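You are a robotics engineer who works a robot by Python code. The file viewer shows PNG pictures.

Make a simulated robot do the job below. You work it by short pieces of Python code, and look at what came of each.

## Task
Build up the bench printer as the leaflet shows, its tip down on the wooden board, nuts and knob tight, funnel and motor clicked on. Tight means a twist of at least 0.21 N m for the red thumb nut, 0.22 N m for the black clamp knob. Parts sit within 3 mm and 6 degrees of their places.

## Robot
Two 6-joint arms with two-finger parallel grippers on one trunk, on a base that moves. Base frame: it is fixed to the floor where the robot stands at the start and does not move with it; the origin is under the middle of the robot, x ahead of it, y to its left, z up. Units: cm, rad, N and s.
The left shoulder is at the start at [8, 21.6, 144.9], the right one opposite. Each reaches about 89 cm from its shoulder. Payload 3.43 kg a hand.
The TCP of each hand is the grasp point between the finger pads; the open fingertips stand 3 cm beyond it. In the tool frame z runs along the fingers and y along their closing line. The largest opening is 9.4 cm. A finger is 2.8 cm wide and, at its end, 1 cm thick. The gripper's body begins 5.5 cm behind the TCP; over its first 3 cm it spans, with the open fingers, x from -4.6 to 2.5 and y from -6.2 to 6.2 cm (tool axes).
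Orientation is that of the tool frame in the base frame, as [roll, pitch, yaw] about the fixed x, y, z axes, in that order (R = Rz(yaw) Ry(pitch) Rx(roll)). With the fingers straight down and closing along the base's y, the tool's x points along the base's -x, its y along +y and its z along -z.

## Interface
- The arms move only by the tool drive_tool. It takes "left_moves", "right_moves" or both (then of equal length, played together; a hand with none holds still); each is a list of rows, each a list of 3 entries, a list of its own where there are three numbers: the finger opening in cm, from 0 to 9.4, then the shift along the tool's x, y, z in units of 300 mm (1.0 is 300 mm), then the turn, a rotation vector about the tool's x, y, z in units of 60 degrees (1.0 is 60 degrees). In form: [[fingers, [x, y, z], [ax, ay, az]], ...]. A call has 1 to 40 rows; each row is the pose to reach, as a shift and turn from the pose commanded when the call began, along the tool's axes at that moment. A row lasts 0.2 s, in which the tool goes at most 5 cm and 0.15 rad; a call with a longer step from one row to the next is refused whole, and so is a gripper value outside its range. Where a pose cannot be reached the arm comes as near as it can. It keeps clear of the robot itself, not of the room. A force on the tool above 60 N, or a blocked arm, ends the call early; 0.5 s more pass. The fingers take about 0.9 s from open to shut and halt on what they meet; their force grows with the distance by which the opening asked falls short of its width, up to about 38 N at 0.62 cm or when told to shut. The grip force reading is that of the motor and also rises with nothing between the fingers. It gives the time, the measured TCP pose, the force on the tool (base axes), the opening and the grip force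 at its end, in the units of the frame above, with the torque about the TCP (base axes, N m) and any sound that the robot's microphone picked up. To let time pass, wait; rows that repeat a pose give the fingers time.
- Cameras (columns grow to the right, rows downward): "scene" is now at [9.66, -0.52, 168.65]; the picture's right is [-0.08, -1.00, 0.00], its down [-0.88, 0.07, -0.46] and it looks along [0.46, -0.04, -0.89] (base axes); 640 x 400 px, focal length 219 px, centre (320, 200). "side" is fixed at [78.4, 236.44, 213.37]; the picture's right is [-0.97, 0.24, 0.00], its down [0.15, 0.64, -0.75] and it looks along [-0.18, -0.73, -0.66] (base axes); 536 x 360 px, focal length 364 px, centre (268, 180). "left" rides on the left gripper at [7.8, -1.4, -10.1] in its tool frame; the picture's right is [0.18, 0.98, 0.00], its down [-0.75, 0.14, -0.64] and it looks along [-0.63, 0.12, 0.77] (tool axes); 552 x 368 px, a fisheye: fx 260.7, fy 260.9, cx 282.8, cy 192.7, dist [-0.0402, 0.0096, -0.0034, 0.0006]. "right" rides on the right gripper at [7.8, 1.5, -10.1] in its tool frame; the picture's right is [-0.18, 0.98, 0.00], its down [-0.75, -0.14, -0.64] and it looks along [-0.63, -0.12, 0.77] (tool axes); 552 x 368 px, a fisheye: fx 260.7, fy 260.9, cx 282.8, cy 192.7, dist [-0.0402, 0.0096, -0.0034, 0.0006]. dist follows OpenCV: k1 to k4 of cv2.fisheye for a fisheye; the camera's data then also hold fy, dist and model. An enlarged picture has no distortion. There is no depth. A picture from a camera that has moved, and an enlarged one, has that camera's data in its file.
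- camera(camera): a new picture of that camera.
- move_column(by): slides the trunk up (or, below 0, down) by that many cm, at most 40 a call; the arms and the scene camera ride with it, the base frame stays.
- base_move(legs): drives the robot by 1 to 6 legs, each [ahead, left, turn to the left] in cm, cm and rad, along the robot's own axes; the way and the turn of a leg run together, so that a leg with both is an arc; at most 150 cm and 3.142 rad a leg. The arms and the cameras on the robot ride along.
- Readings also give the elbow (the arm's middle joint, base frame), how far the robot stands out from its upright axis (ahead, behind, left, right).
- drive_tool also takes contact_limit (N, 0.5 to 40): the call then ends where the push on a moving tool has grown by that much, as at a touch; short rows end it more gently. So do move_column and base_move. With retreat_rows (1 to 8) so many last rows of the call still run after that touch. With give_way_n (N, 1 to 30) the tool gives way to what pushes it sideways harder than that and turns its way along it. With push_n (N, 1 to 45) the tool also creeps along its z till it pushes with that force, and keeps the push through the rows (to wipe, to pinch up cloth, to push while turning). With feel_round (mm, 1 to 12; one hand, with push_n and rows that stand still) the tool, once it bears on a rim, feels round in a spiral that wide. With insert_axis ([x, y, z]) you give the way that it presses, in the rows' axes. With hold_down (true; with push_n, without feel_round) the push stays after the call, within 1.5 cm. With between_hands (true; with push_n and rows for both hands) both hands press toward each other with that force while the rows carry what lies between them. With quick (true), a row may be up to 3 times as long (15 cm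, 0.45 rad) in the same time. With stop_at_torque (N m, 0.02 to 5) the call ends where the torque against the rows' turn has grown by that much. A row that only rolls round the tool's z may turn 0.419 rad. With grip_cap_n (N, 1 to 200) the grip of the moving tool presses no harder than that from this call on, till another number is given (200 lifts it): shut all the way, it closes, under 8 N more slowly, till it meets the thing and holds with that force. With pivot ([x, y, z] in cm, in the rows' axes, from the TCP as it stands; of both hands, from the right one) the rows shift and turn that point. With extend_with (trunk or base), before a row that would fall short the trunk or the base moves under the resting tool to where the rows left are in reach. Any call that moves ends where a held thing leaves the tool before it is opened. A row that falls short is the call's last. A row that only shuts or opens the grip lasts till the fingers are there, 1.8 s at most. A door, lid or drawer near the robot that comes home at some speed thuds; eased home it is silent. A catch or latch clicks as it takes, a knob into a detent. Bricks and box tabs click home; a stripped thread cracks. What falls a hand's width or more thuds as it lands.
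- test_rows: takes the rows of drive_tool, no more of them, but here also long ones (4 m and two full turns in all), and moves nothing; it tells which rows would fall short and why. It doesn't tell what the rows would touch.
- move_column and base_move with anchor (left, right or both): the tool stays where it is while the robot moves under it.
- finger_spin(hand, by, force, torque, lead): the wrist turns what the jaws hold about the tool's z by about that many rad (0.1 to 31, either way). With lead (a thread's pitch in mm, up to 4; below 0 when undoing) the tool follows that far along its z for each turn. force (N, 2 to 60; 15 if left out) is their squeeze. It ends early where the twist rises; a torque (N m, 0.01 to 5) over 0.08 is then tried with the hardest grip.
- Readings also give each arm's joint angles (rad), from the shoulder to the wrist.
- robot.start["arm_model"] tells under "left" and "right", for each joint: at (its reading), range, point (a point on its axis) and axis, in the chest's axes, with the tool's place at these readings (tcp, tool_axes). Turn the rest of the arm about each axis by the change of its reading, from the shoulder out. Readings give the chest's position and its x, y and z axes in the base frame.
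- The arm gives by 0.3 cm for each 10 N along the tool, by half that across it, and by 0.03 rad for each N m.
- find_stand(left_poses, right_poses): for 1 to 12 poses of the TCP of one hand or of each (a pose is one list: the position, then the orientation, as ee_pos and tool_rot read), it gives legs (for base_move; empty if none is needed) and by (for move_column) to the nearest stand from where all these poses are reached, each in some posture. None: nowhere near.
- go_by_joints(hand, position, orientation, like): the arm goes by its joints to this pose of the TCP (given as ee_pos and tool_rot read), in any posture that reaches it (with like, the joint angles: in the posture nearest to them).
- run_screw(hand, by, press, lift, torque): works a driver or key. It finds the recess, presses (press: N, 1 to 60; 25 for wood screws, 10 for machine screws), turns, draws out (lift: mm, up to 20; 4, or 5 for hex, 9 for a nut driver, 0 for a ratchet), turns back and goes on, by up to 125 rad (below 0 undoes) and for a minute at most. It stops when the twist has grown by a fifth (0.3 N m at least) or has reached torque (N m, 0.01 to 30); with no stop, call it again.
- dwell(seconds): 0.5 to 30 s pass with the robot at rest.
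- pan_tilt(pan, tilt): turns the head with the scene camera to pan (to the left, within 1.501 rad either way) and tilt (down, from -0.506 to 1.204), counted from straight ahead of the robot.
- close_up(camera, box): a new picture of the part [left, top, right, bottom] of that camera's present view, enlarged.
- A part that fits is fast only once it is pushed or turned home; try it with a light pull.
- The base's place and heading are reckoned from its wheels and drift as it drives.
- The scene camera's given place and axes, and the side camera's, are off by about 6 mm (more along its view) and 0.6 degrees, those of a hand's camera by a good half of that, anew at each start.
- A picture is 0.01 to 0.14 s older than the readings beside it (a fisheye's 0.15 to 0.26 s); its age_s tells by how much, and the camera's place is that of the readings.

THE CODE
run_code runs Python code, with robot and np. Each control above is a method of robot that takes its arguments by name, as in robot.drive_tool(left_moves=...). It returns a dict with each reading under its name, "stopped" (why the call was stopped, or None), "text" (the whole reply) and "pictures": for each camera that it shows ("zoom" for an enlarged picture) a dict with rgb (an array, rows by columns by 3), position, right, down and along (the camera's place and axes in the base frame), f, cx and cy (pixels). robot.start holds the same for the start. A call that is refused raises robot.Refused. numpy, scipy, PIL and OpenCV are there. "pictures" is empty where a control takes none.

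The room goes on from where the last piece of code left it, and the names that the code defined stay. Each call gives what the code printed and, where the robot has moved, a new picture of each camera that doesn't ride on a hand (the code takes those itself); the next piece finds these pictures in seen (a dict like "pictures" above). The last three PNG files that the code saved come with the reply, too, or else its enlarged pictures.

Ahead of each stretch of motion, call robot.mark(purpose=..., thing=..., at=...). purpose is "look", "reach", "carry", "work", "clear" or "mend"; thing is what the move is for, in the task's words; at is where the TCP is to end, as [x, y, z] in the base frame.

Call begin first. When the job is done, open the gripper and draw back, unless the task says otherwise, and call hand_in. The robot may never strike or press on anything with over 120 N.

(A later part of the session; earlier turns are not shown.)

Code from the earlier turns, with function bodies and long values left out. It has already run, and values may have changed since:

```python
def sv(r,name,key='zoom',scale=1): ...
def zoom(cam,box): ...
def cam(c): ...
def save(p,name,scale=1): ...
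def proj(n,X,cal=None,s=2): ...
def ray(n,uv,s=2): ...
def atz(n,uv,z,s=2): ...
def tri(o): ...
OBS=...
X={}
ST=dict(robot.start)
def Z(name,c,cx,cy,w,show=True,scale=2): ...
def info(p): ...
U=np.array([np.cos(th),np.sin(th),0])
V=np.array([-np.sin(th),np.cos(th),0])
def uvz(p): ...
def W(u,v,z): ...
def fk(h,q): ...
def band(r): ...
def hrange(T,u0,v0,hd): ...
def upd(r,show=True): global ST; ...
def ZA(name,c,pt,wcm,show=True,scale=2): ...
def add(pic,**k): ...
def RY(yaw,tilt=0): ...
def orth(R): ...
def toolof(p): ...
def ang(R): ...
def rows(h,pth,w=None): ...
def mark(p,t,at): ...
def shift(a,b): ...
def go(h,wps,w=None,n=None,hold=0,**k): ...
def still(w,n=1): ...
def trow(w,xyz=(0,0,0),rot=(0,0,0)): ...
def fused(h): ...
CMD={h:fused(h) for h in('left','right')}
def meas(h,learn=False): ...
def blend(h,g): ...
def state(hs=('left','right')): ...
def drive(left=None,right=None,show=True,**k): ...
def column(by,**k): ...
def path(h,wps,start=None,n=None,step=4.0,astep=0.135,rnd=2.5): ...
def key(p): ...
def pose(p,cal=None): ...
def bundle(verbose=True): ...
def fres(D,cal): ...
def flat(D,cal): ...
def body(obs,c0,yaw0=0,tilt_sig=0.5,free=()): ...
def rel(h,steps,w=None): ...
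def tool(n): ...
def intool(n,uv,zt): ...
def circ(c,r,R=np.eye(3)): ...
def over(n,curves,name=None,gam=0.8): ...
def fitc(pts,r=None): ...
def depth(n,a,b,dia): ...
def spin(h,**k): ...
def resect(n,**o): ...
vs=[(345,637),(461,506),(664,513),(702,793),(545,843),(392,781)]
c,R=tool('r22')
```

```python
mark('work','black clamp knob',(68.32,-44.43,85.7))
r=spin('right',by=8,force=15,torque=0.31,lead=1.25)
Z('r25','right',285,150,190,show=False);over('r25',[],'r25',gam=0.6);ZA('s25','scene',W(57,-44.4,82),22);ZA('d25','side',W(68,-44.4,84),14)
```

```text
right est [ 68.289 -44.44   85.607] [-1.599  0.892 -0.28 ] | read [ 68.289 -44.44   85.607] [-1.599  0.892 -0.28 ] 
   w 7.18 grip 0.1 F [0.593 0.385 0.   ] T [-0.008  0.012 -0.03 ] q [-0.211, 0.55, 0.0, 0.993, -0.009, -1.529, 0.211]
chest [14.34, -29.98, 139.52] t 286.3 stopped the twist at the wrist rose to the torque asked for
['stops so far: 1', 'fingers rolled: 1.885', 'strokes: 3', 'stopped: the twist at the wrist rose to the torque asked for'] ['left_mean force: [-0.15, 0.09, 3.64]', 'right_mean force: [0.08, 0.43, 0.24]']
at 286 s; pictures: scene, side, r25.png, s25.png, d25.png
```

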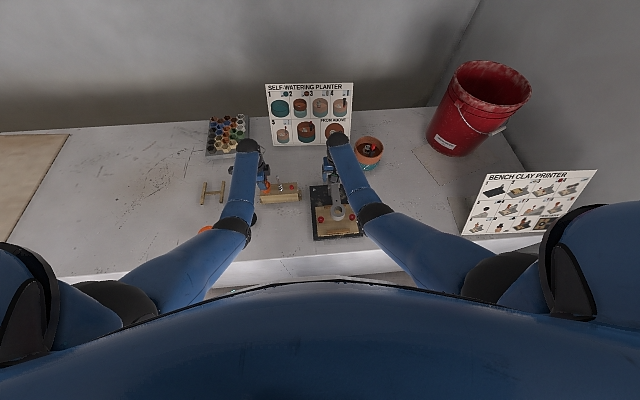

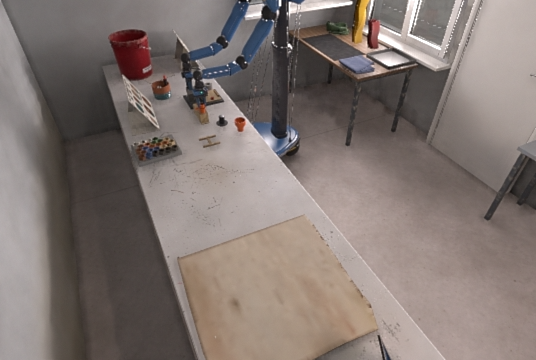

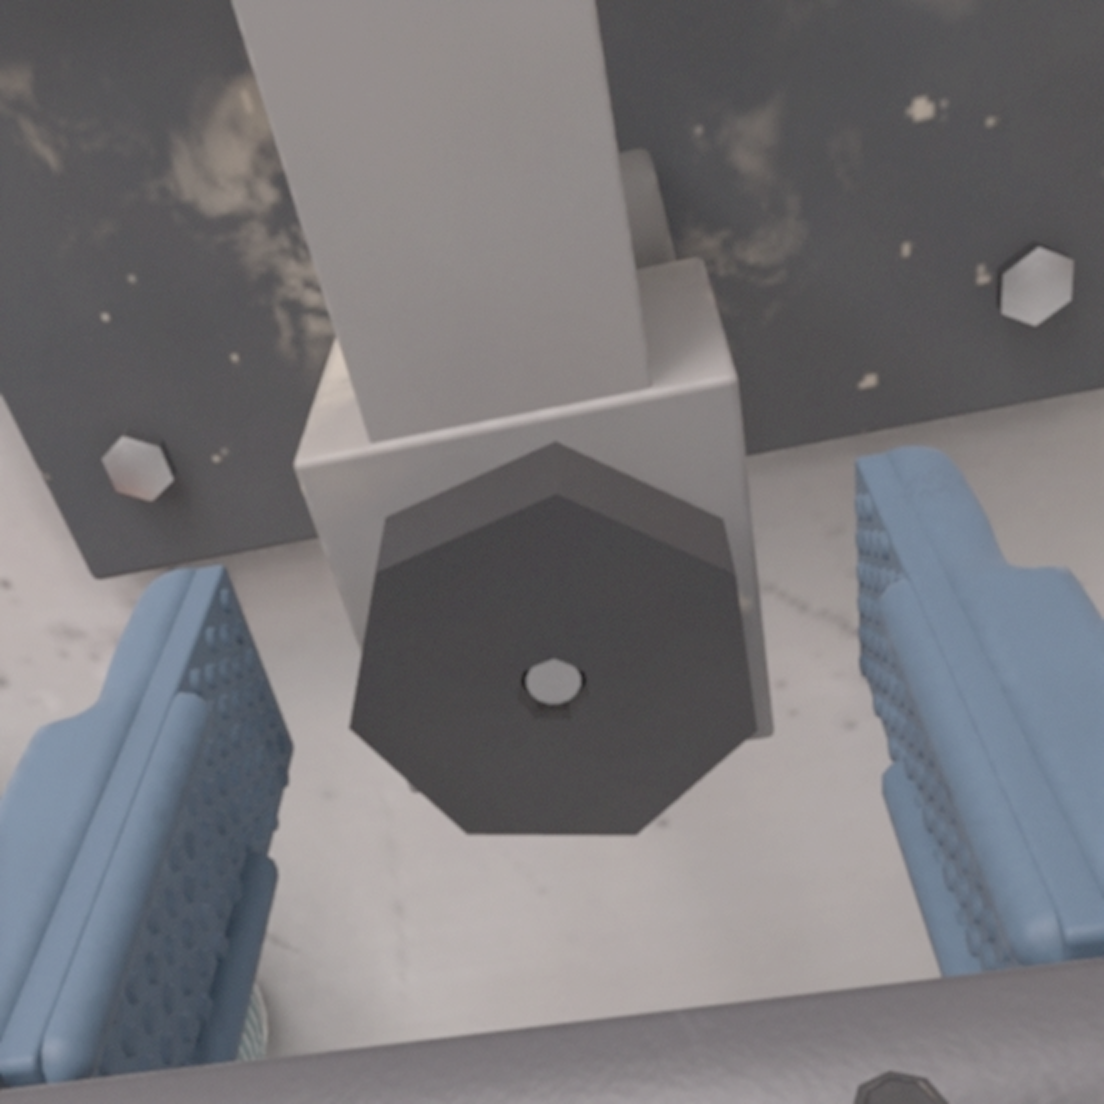

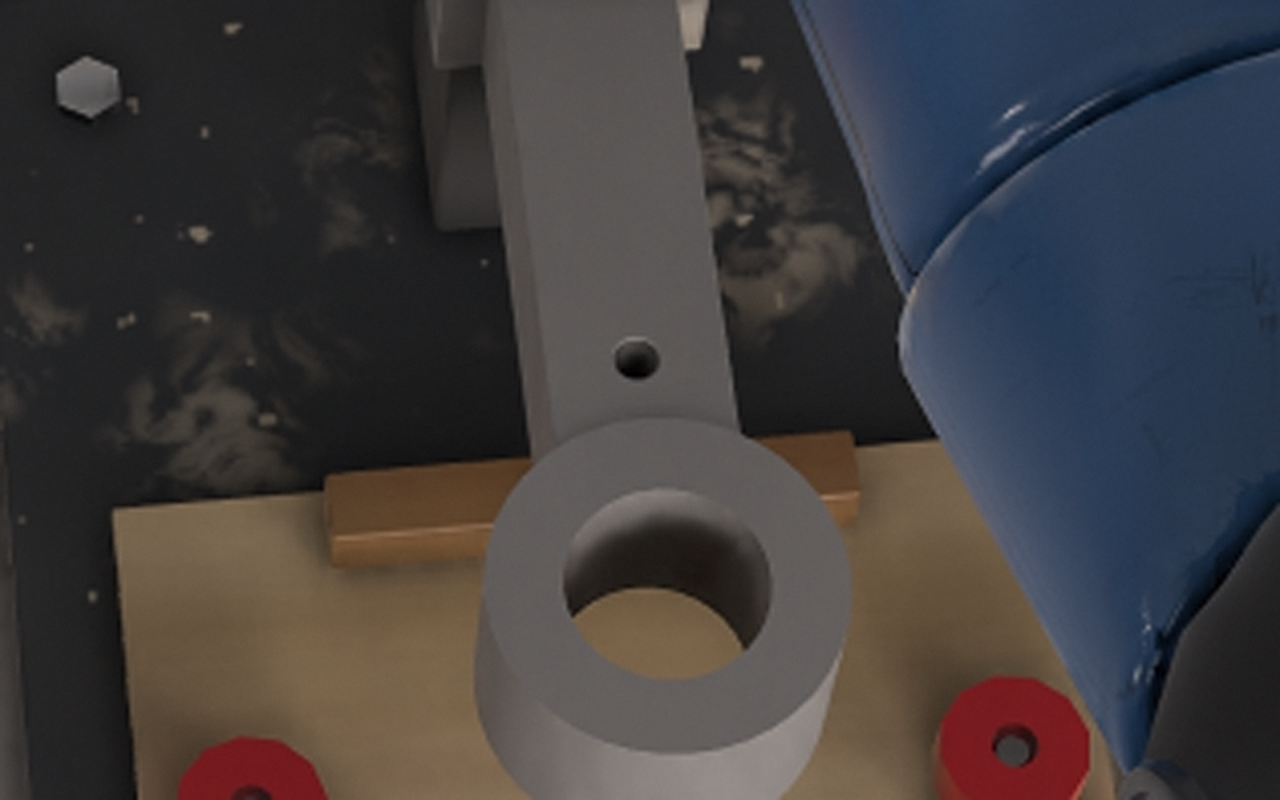

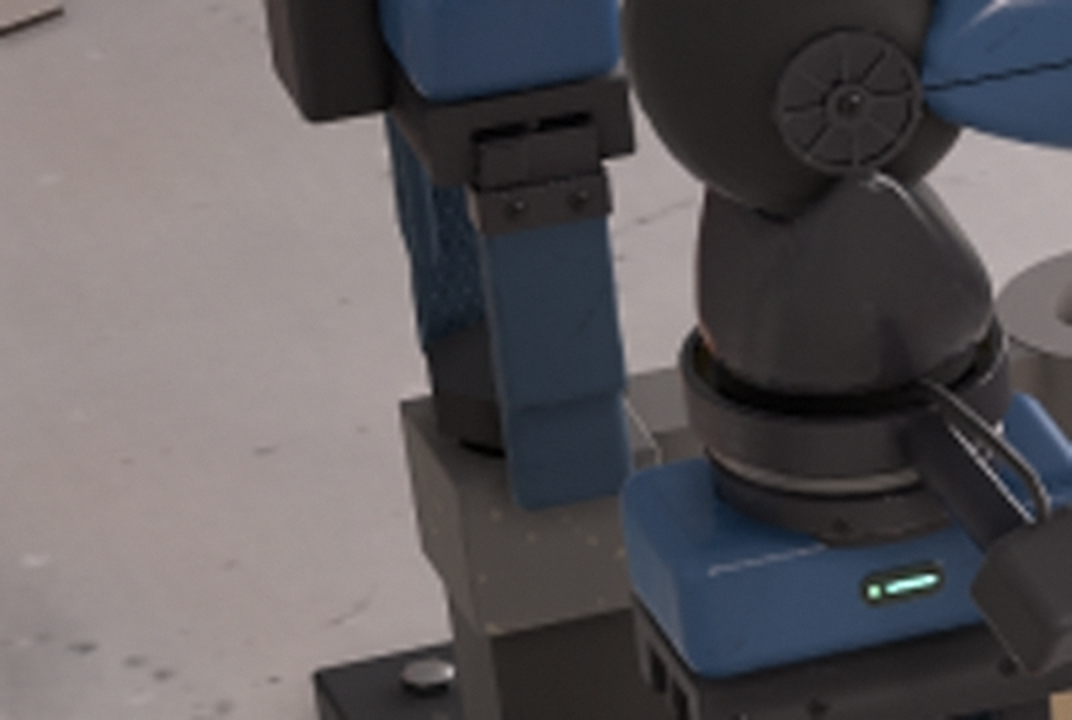

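```python
resect('s25',boltL=(88,87),sp1=(200,233),sp11=(232,27),studR=(1014,750),sp8=(92,597))
RING=uvz(atz('s25',(667.5,584),82.37));print(RING,fitc([uvz(atz('s25',q,82.37)) for q in[(563,580),(665,488),(772,588),(670,680)]]),fitc([uvz(atz('s25',q,82.37)) for q in[(484,582),(663,418),(851,590),(672,753)]]));AH=uvz(atz('s25',(636.5,358.5),82.3));print(AH)
for z in(.85,.95): print(z,fitc([intool('l24',q,z) for q in[(446,768),(538,689),(629,762),(536,839)]]),intool('l24',(854.5,709.5),z+2.6))
print(ST['left_contact_force'],ST['left_ft_torque'])
c=uvz(CMD['left'][0])
tg=(RING[0]-0.0,RING[1]-0.03,97.3)
pl=path('left',[((c[0],c[1],93.8),CMD['left'][1]),((62,-17,95),None),((57,-34,96.6),None),((tg[0],tg[1]+3,97.3),RY(-90.3)),(tg,RY(-90.3))],rnd=1.0,step=3.3)
RL=rows('left',pl)
pr=path('right',[((68.3,-44.45,89.5),None),((60,-66,95),RY(30))],rnd=1.5);RR=rows('right',pr);RR+=[RR[-1]]*(len(RL)-len(RR))
print(robot.test_rows(left_moves=RL,right_moves=RR)['text'],len(RL));print(np.array([uvz(p) for p,_ in pl[1]]))
```

```text
s25 [ 0.03   0.002 -0.032] [ 0.018 -0.01  -0.015] res [ 0.1 -0.1 -0.5  0.2  0.5  2.6 -1.6 -0.4  1.4 -2. ]
[ 53.371 -44.331  82.37 ] [ 53.387 -44.333   1.766   0.009] [ 53.392 -44.332   3.091   0.005]
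[ 57.68 -44.37  82.3 ]
0.85 [ 0.096 -0.044  1.01   0.002] [0.014 4.227 3.45 ]
0.95 [ 0.027 -0.033  1.02   0.002] [-0.043  4.269  3.55 ]
[-0.6, -0.6, 3.1] [-0.02, 0.0, -0.01]
every row is in reach 18
[[ 68.498 -13.831  85.804]
 [ 68.498 -13.831  87.864]
 [ 68.498 -13.831  91.035]
 [ 68.047 -14.051  93.78 ]
 [ 65.327 -15.377  94.386]
 [ 62.55  -16.777  94.901]
 [ 61.273 -19.473  95.233]
 [ 60.382 -22.502  95.518]
 [ 59.491 -25.531  95.803]
 [ 58.6   -28.561  96.088]
 [ 57.709 -31.59   96.373]
 [ 56.708 -34.576  96.655]
 [ 55.318 -37.412  96.924]
 [ 53.921 -40.246  97.194]
 [ 53.371 -42.396  97.3  ]
 [ 53.371 -43.727  97.3  ]
 [ 53.371 -44.266  97.3  ]
 [ 53.371 -44.361  97.3  ]]
at 286 s; pictures: scene, side
```

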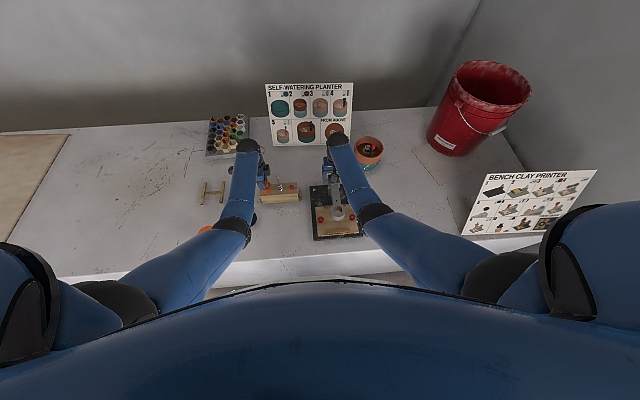

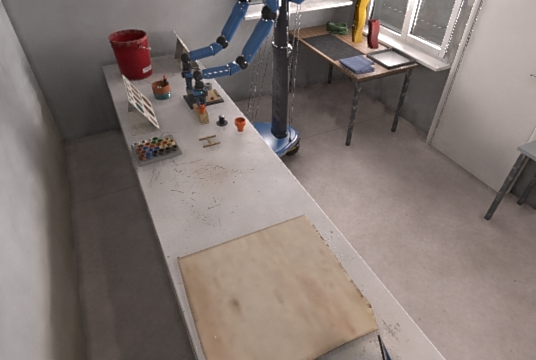

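```python
mark('carry','orange barrel with the tip',(53.38,-44.36,86.3))
RL=rows('left',path('left',[((c[0],c[1],94.2),CMD['left'][1])],n=8))
drive(RL,RR)
ZA('d26','side',W(68.5,-13.9,86),24);ZA('s26','scene',W(68.5,-13.9,86),24);Z('l26','left',283,140,200)
```

```text
left est [ 68.522 -13.823  94.178] [-89.921   0.1     0.156] | read [ 68.596 -13.8    94.11 ] [-89.875   0.135   0.226] 
   w 3.31 grip 37.6 F [ 0.35  -0.279  0.1  ] T [-0.006  0.022 -0.01 ] q [-0.026, 0.504, 0.0, 1.342, 0.002, -1.843, -1.517]
right est [ 59.987 -65.969  95.02 ] [29.833 -0.141  0.032] | read [ 59.973 -65.937  95.041] [29.667 -0.283  0.064] 
   w 7.18 grip 0.1 F [0.119 0.077 0.1  ] T [ 0.002  0.01  -0.02 ] q [0.23, 0.346, 0.0, 1.62, -0.003, -1.969, -0.778]
chest [14.38, -29.91, 139.46] t 290.0 stopped None
['stops so far: 1'] ['left_mean force: [0.05, 0.16, -0.97]', 'right_mean force: [-0.11, 0.08, -0.04]']
at 290 s; pictures: scene, side, d26.png, s26.png, l26.png
```

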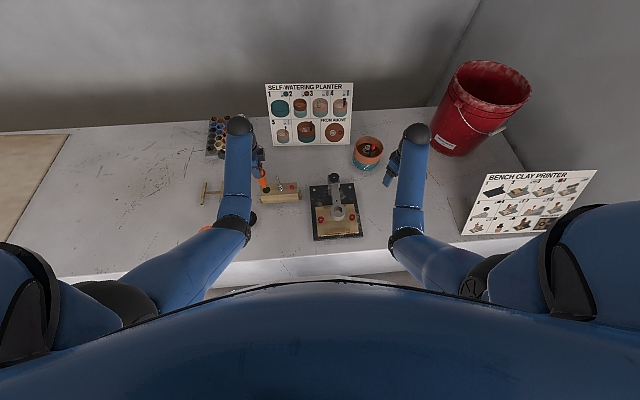

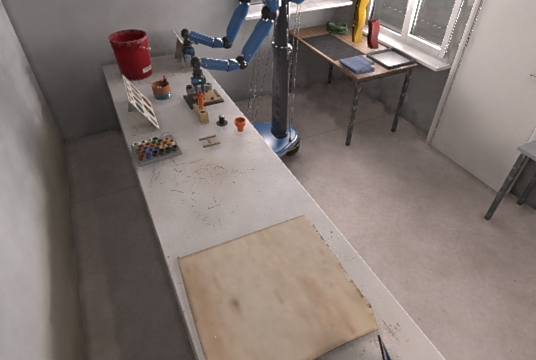

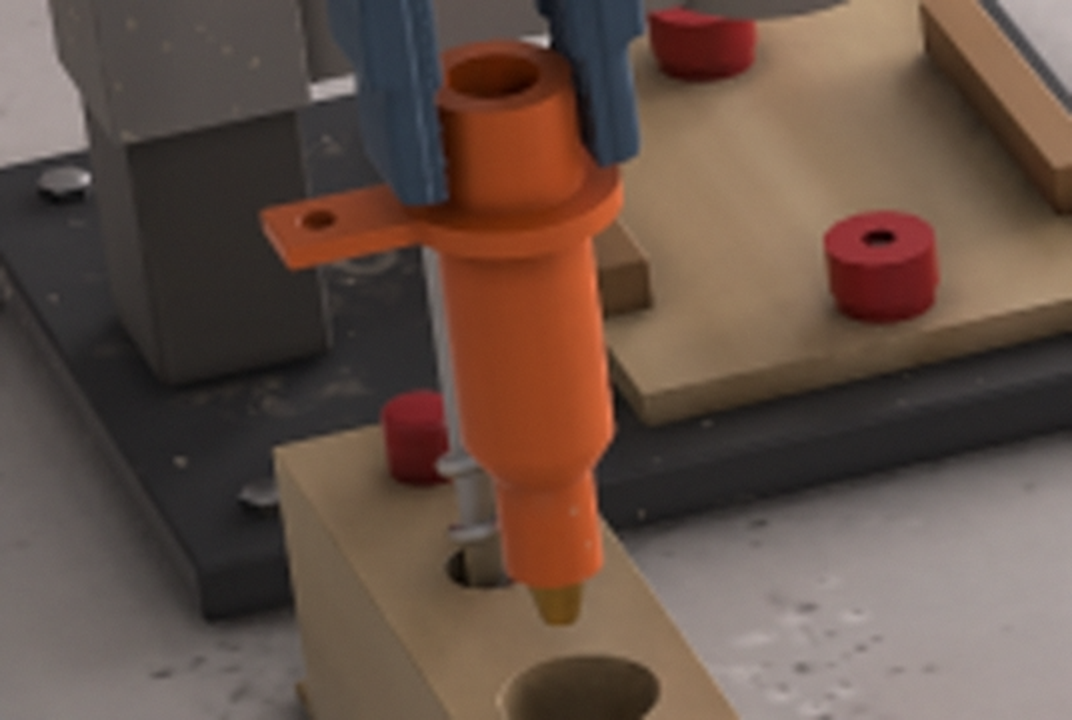

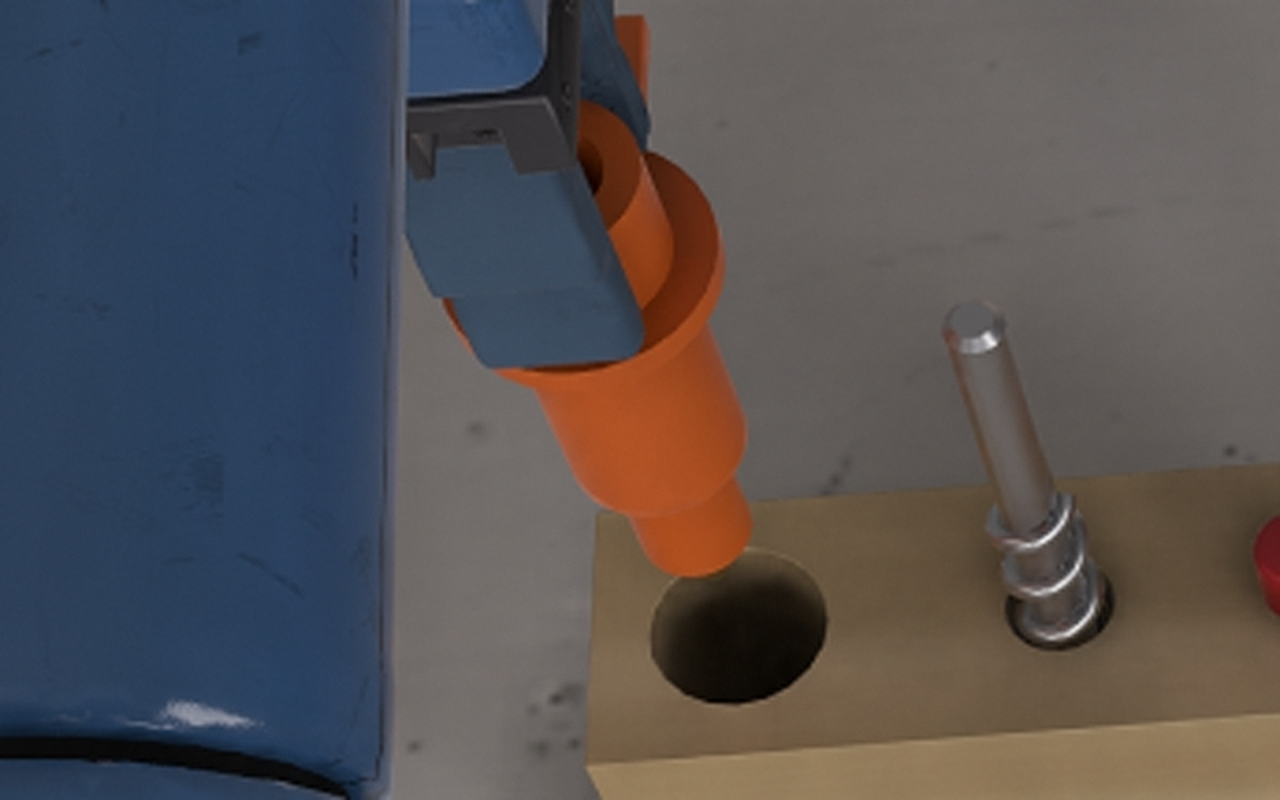

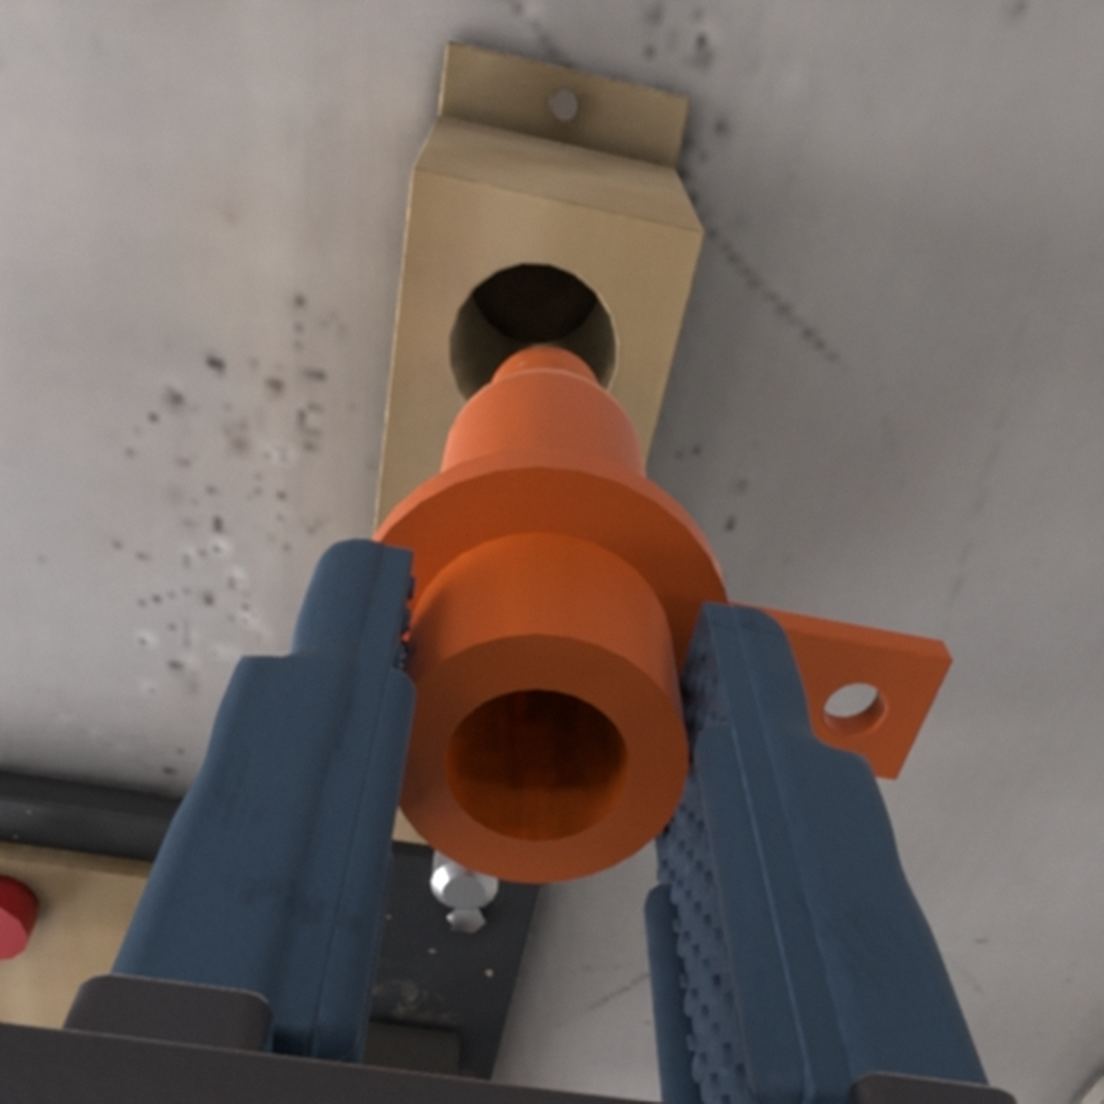

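```python
def atv(n,uv,v):
    c,d=ray(n,uv);return uvz(c+d*(v-c@V)/(d@V))
def atu(n,uv,u):
    c,d=ray(n,uv);return uvz(c+d*(u-c@U)/(d@U))
top=atv('d26',(494,77),-13.8);tip=atv('d26',(560,620),-13.8);print(top,tip,atv('d26',(537,432),-13.8),atv('d26',(462,440),-13.8),atv('d26',(612,424),-13.8),atv('d26',(317,219),-13.8))
if top[2]-tip[2]<13.5:
    tg=(53.41,-44.39)
    go('left',[((62,-17,95),None),((57,-34,96.7),None),((tg[0],tg[1]+3.5,97.4),RY(-90.5)),((tg[0],tg[1],97.3),RY(-90.5)),((tg[0],tg[1],95.3),RY(-90.5))],rnd=0.7,step=3.3)
    ZA('d27','side',W(53.4,-44.35,86),20);ZA('r27','right',W(53.4,-44.35,84),9);Z('l27','left',300,140,200)
```

```text
[ 68.668 -13.8    93.022] [ 68.791 -13.8    79.507] [ 68.751 -13.8    84.293] [ 70.477 -13.8    84.512] [ 67.015 -13.8    84.072] [ 73.025 -13.8    90.588]
at 290 s; pictures: none, as the robot has not moved
```

```python
column(1.6)
tg=(53.38,-44.39)
pl=path('left',[((62.5,-18,96),None),((57,-35,97.9),None),((tg[0]+.4,tg[1]+3.5,98.6),RY(-90.5)),((tg[0],tg[1],98.4),RY(-90.5)),((tg[0],tg[1],94.6),RY(-90.5))],rnd=0.7,step=3.3)
print(np.array([uvz(p) for p,_ in pl[1]])[-8:])
drive(left=rows('left',pl))
ZA('d27','side',W(53.4,-44.35,86),20);ZA('r27','right',W(53.4,-44.35,84),9);Z('l27','left',300,140,200)
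```

```text
left est [ 68.513 -13.807  95.769] [-89.919   0.126   0.185] | read [ 68.492 -13.768  95.748] [-89.914   0.185   0.251] 
   w 3.31 grip 37.6 F [ 0.433  0.112 -1.3  ] T [-0.022 -0.006 -0.01 ] q [-0.026, 0.503, 0.0, 1.344, 0.002, -1.843, -1.517]
right est [ 59.999 -65.977  96.614] [29.787 -0.176  0.038] | read [ 60.026 -65.997  96.6  ] [29.68  -0.256  0.05 ] 
   w 7.18 grip 0.0 F [-0.462  0.712  0.2  ] T [-0.008  0.012  0.   ] q [0.23, 0.344, 0.0, 1.62, -0.003, -1.967, -0.778]
chest [14.32, -29.93, 141.12] t 290.8 stopped None
['stops so far: 1'] []
[[ 56.899 -35.141  97.918]
 [ 55.39  -37.946  98.25 ]
 [ 53.902 -40.756  98.564]
 [ 53.438 -43.879  98.408]
 [ 53.38  -44.39   96.587]
 [ 53.38  -44.39   95.241]
 [ 53.38  -44.39   94.696]
 [ 53.38  -44.39   94.6  ]]
left est [ 53.399 -44.317  94.55 ] [-90.46   -0.053   0.119] | read [ 53.418 -44.245  94.501] [-90.42   -0.107   0.238] 
   w 3.31 grip 38.0 F [-0.622  0.439 -0.3  ] T [0.045 0.021 0.01 ] q [-0.707, 0.426, 0.0, 1.433, -0.005, -1.857, -0.846]
chest [14.36, -29.96, 141.07] t 294.5 stopped None
['stops so far: 1'] []
at 294 s; pictures: scene, side, d27.png, r27.png, l27.png
```

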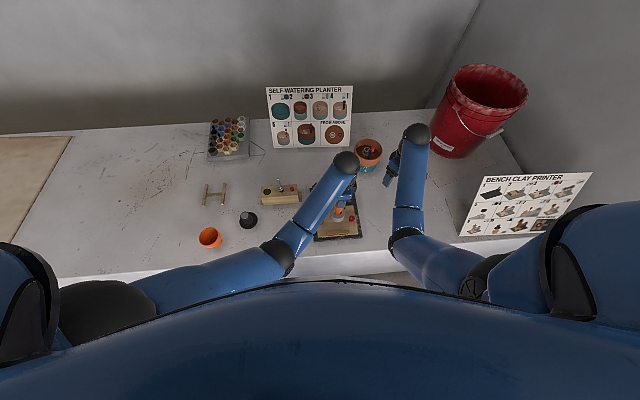

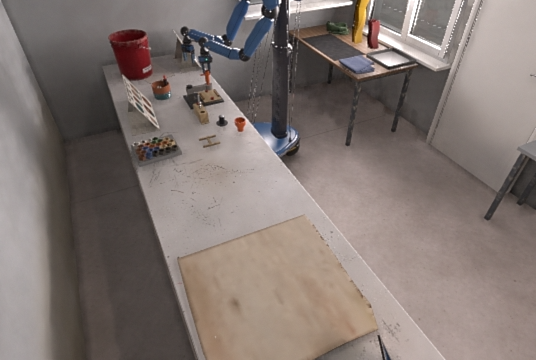

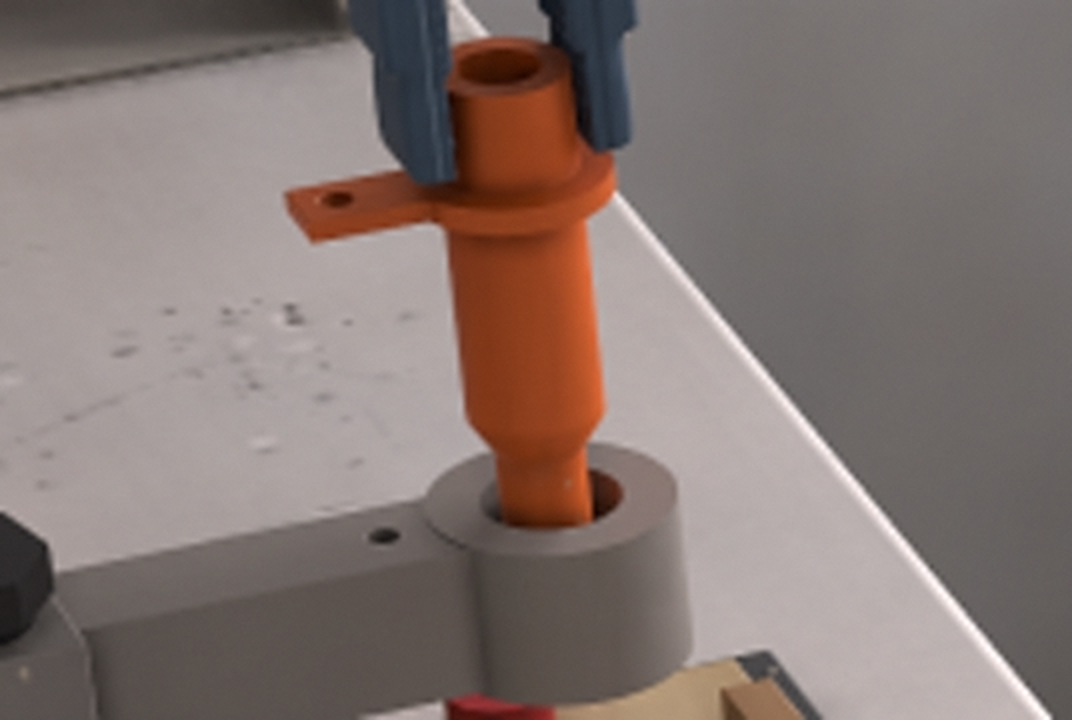

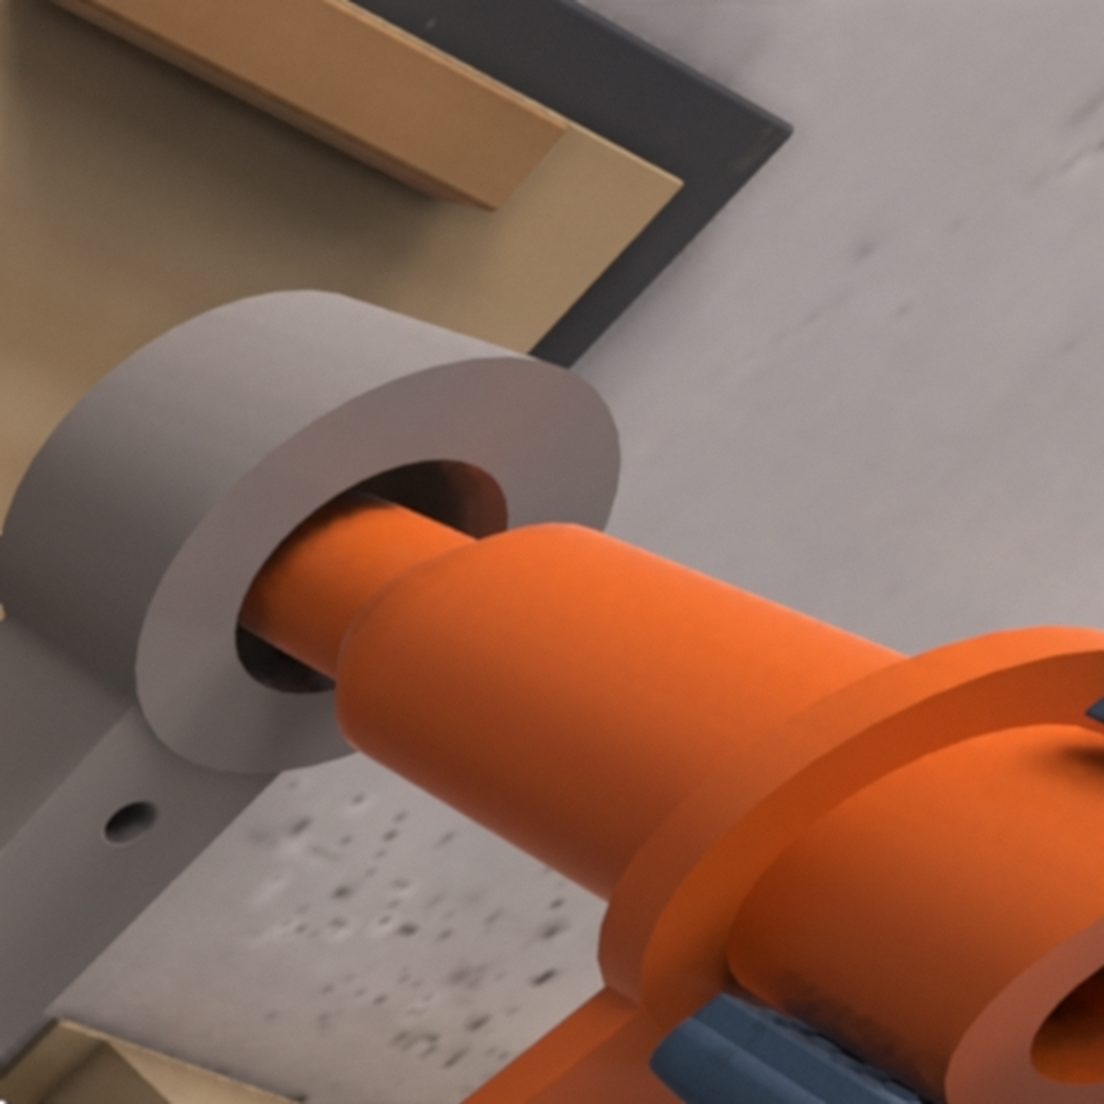

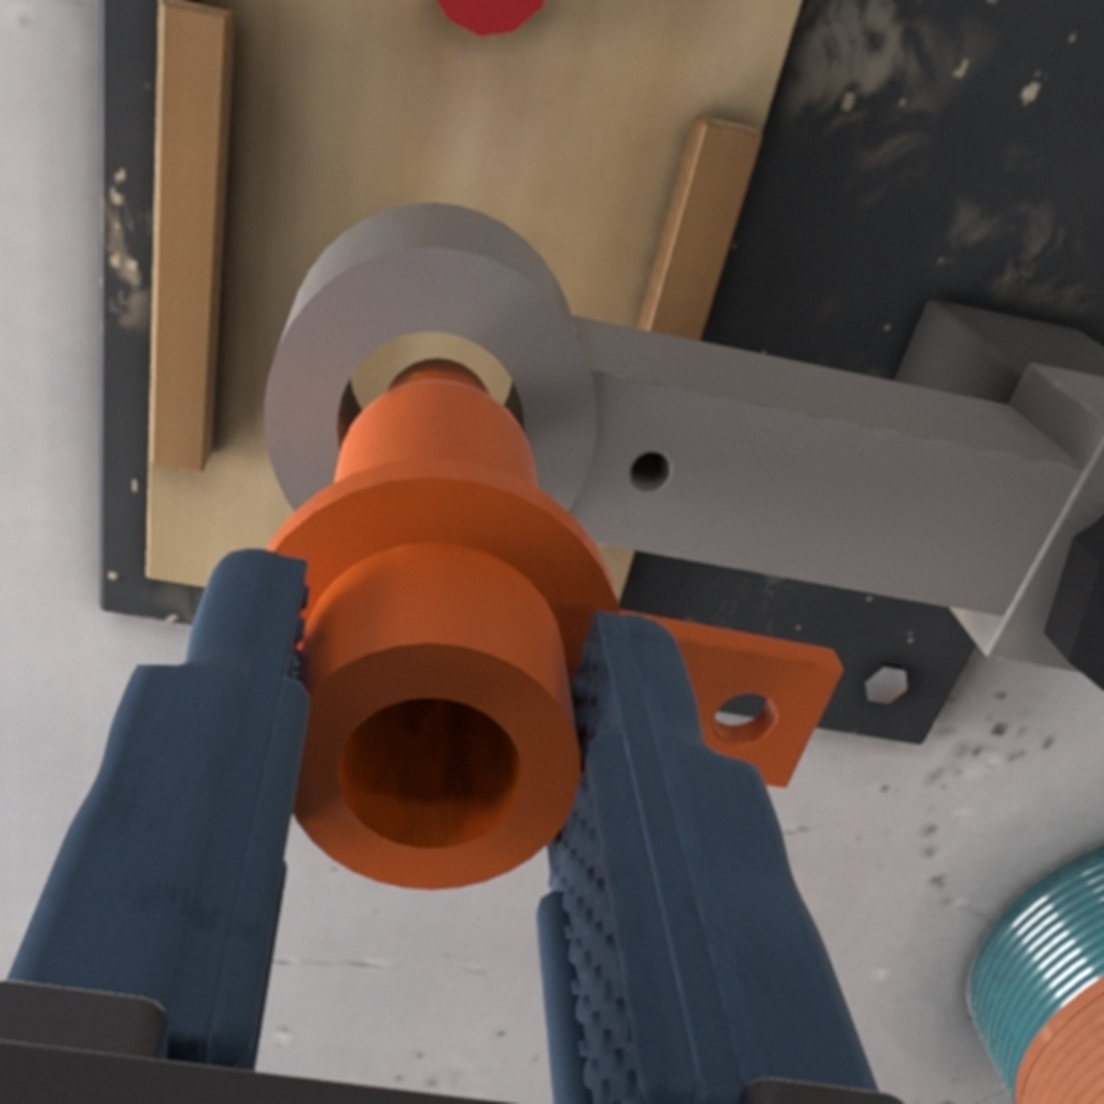

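```python
X['AH']=W(*AH);OBS['AH']={'s25':(636.5,358.5)}
resect('l27',AH=(651,471.5),sp1=(1030,92),sp4=(113,576),sp7=(134,485),boltR=(888,685))
c,R=tool('l27');zt=uvz(c)[2]-82.37
print(zt,fitc([intool('l27',q,zt) for q in[(263,415),(432,247),(597,420),(292,510),(568,518)]]),fitc([intool('l27',q,zt) for q in[(337,425),(433,332),(524,425)]]),intool('l27',(651,471.5),zt+.06),(W(53.39,-44.33,82.37)-c)@R)
print('barrel',fitc([intool('l27',q,.95) for q in[(341,772),(432,698),(520,768),(430,847)]]),intool('l27',(746,718),3.55))
for z in (9.6,9.8): print('low',fitc([intool('l26',q,z) for q in[(469,400),(497,378),(545,368),(590,383),(612,401)]],1.69))
print(atv('d27',(537,412),-44.33),atv('d27',(553,497),-44.33),atv('d27',(545,497),-44.33),atv('d27',(502,67),-44.33))
ax=lambda z:c+R@np.array([0.03,-0.0,z])
over('l27',[circ(ax(.95),1.69,R),circ(ax(3.55),2.47,R),circ(ax(9.7),1.69,R),circ(ax(13),1.1,R)])
over('r27',[circ(W(53.39,-44.33,82.37),1.76),circ(ax(3.55),2.47,R),circ(ax(9.7),1.69,R),circ(ax(12),1.1,R)])
```

```text
l27 [-0.034 -0.105  0.1  ] [-0.012 -0.072 -0.081] res [-0.3  0.5  0.8 -1.6  0.3 -0.1  0.7  0.3 -2.7  1.4]
  tool [ 53.417 -44.345  94.536] [-90.506  -0.015   0.338]
12.16645134226458 [-0.018 -0.103  3.128  0.018] [ 0.007 -0.117  1.75   0.   ] [ 0.031  4.184 12.226] [ 0.011 -0.099 12.166]
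barrel [ 0.02  -0.028  1.014  0.006] [-0.043  4.283  3.55 ]
low [ 0.023 -0.057  1.69   0.016]
low [-0.033 -0.048  1.69   0.014]
[ 53.494 -44.33   84.669] [ 53.335 -44.33   82.397] [ 53.536 -44.33   82.441] [ 53.39  -44.33   93.495]
at 294 s; pictures: l27_o.png, r27_o.png
```

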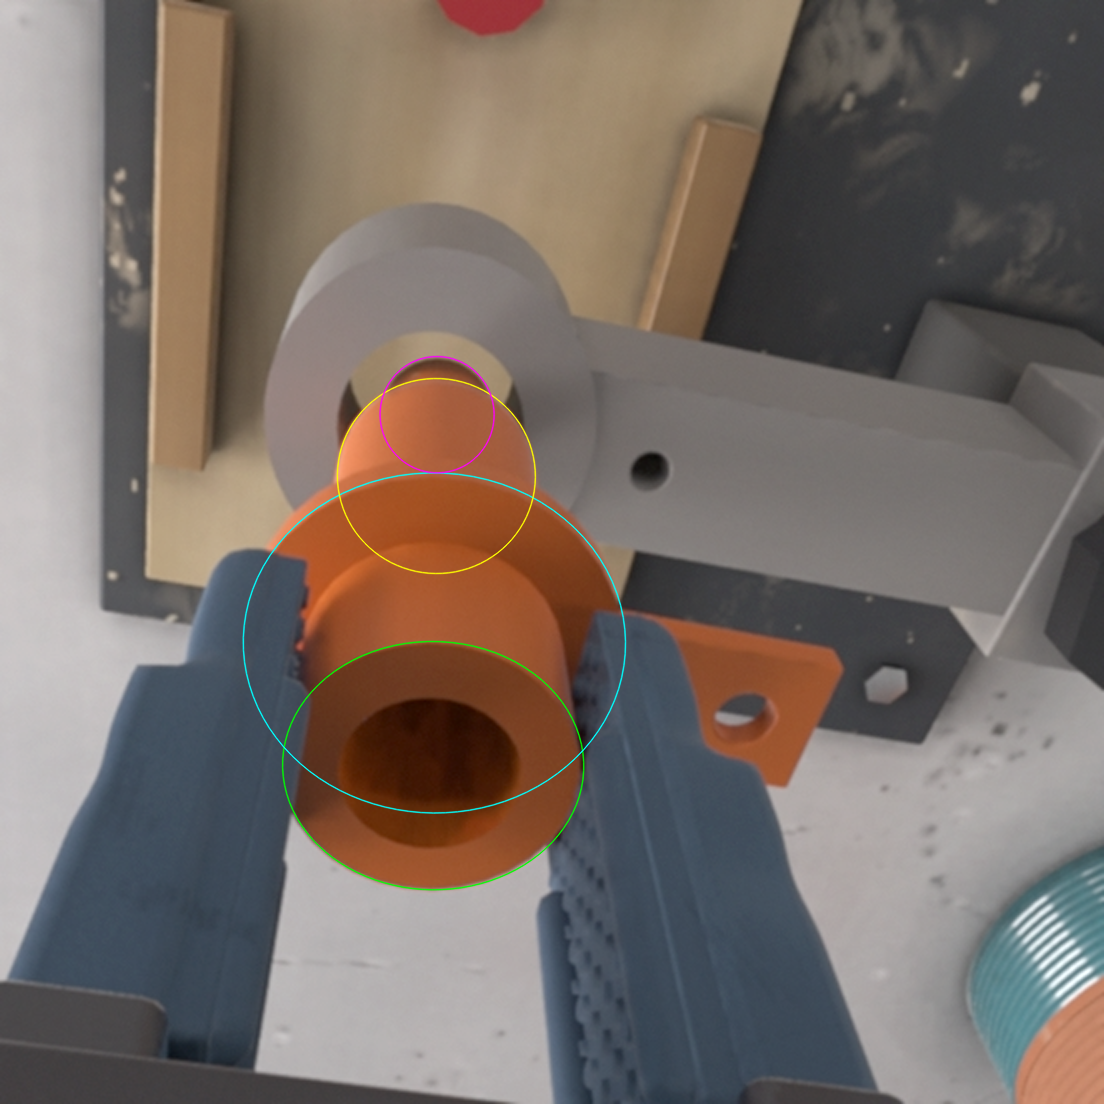

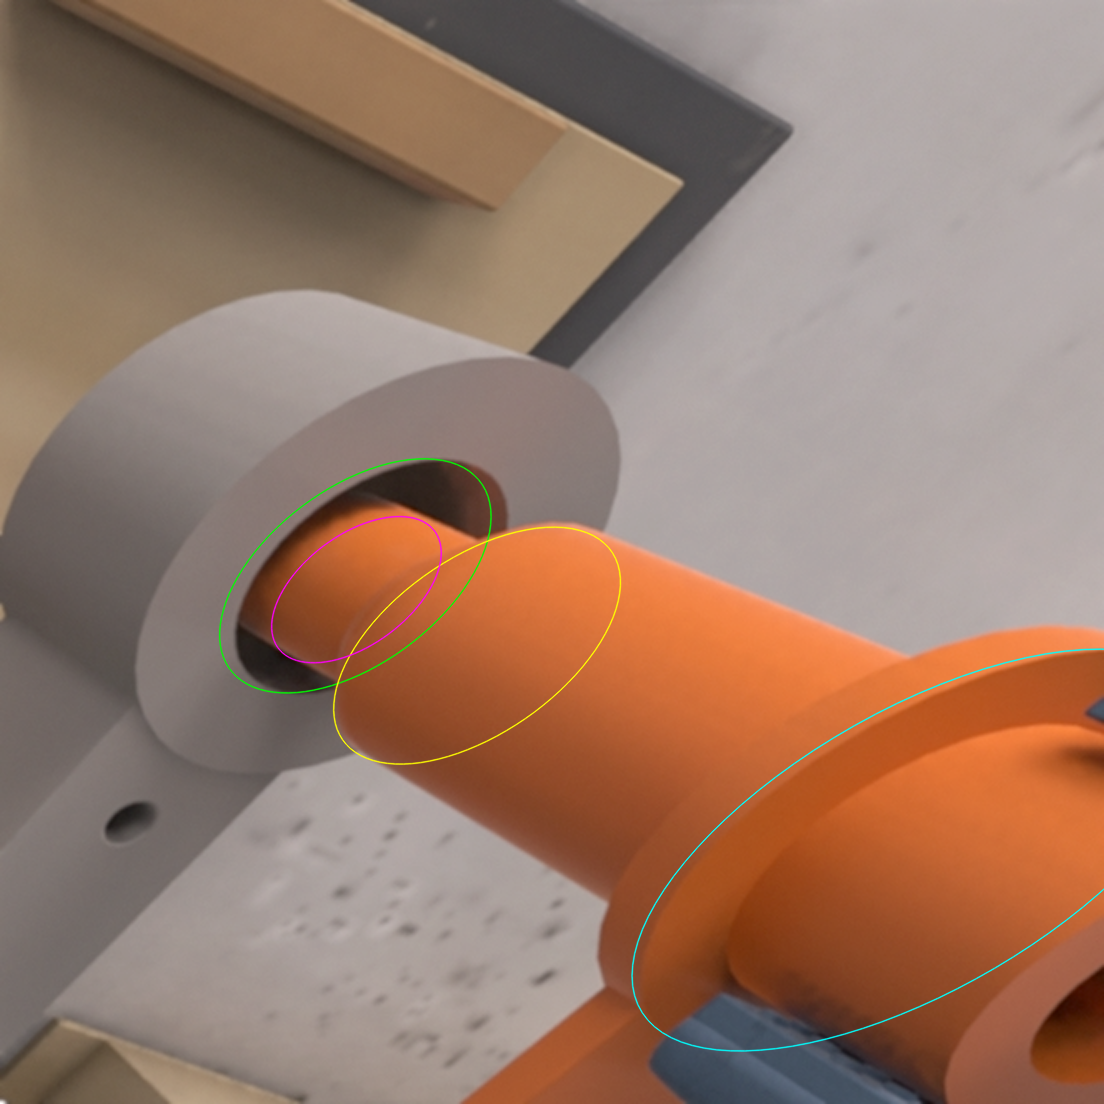

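```python
mark('carry','orange barrel with the tip',(53.35,-44.35,86.6))
r=drive(left=rel('left',[(-.1,-.01,-z,1.0) for z in(.4,.9,1.4,1.8,2.1,2.4,2.7,3.1,3.6,4.1,4.6,5.1,5.6,6.1,6.6,6.95,7.1)]),contact_limit=6)
ZA('d28','side',W(54.4,-44.35,79),22);ZA('r28','right',W(55.4,-44.35,83),9);Z('l28','left',320,160,150)
```

```text
left est [ 53.318 -44.359  87.444] [-89.463  -0.125   0.146] | read [ 53.375 -44.455  87.424] [-89.47   -0.338   0.229] 
   w 3.31 grip 37.3 F [-0.073  2.06  -2.2  ] T [ 0.141 -0.01  -0.01 ] q [-0.71, 0.415, 0.0, 1.225, -0.007, -1.642, -0.826]
chest [14.35, -29.92, 141.07] t 299.0 stopped None
['stops so far: 1'] []
at 299 s; pictures: scene, side, d28.png, r28.png, l28.png
```

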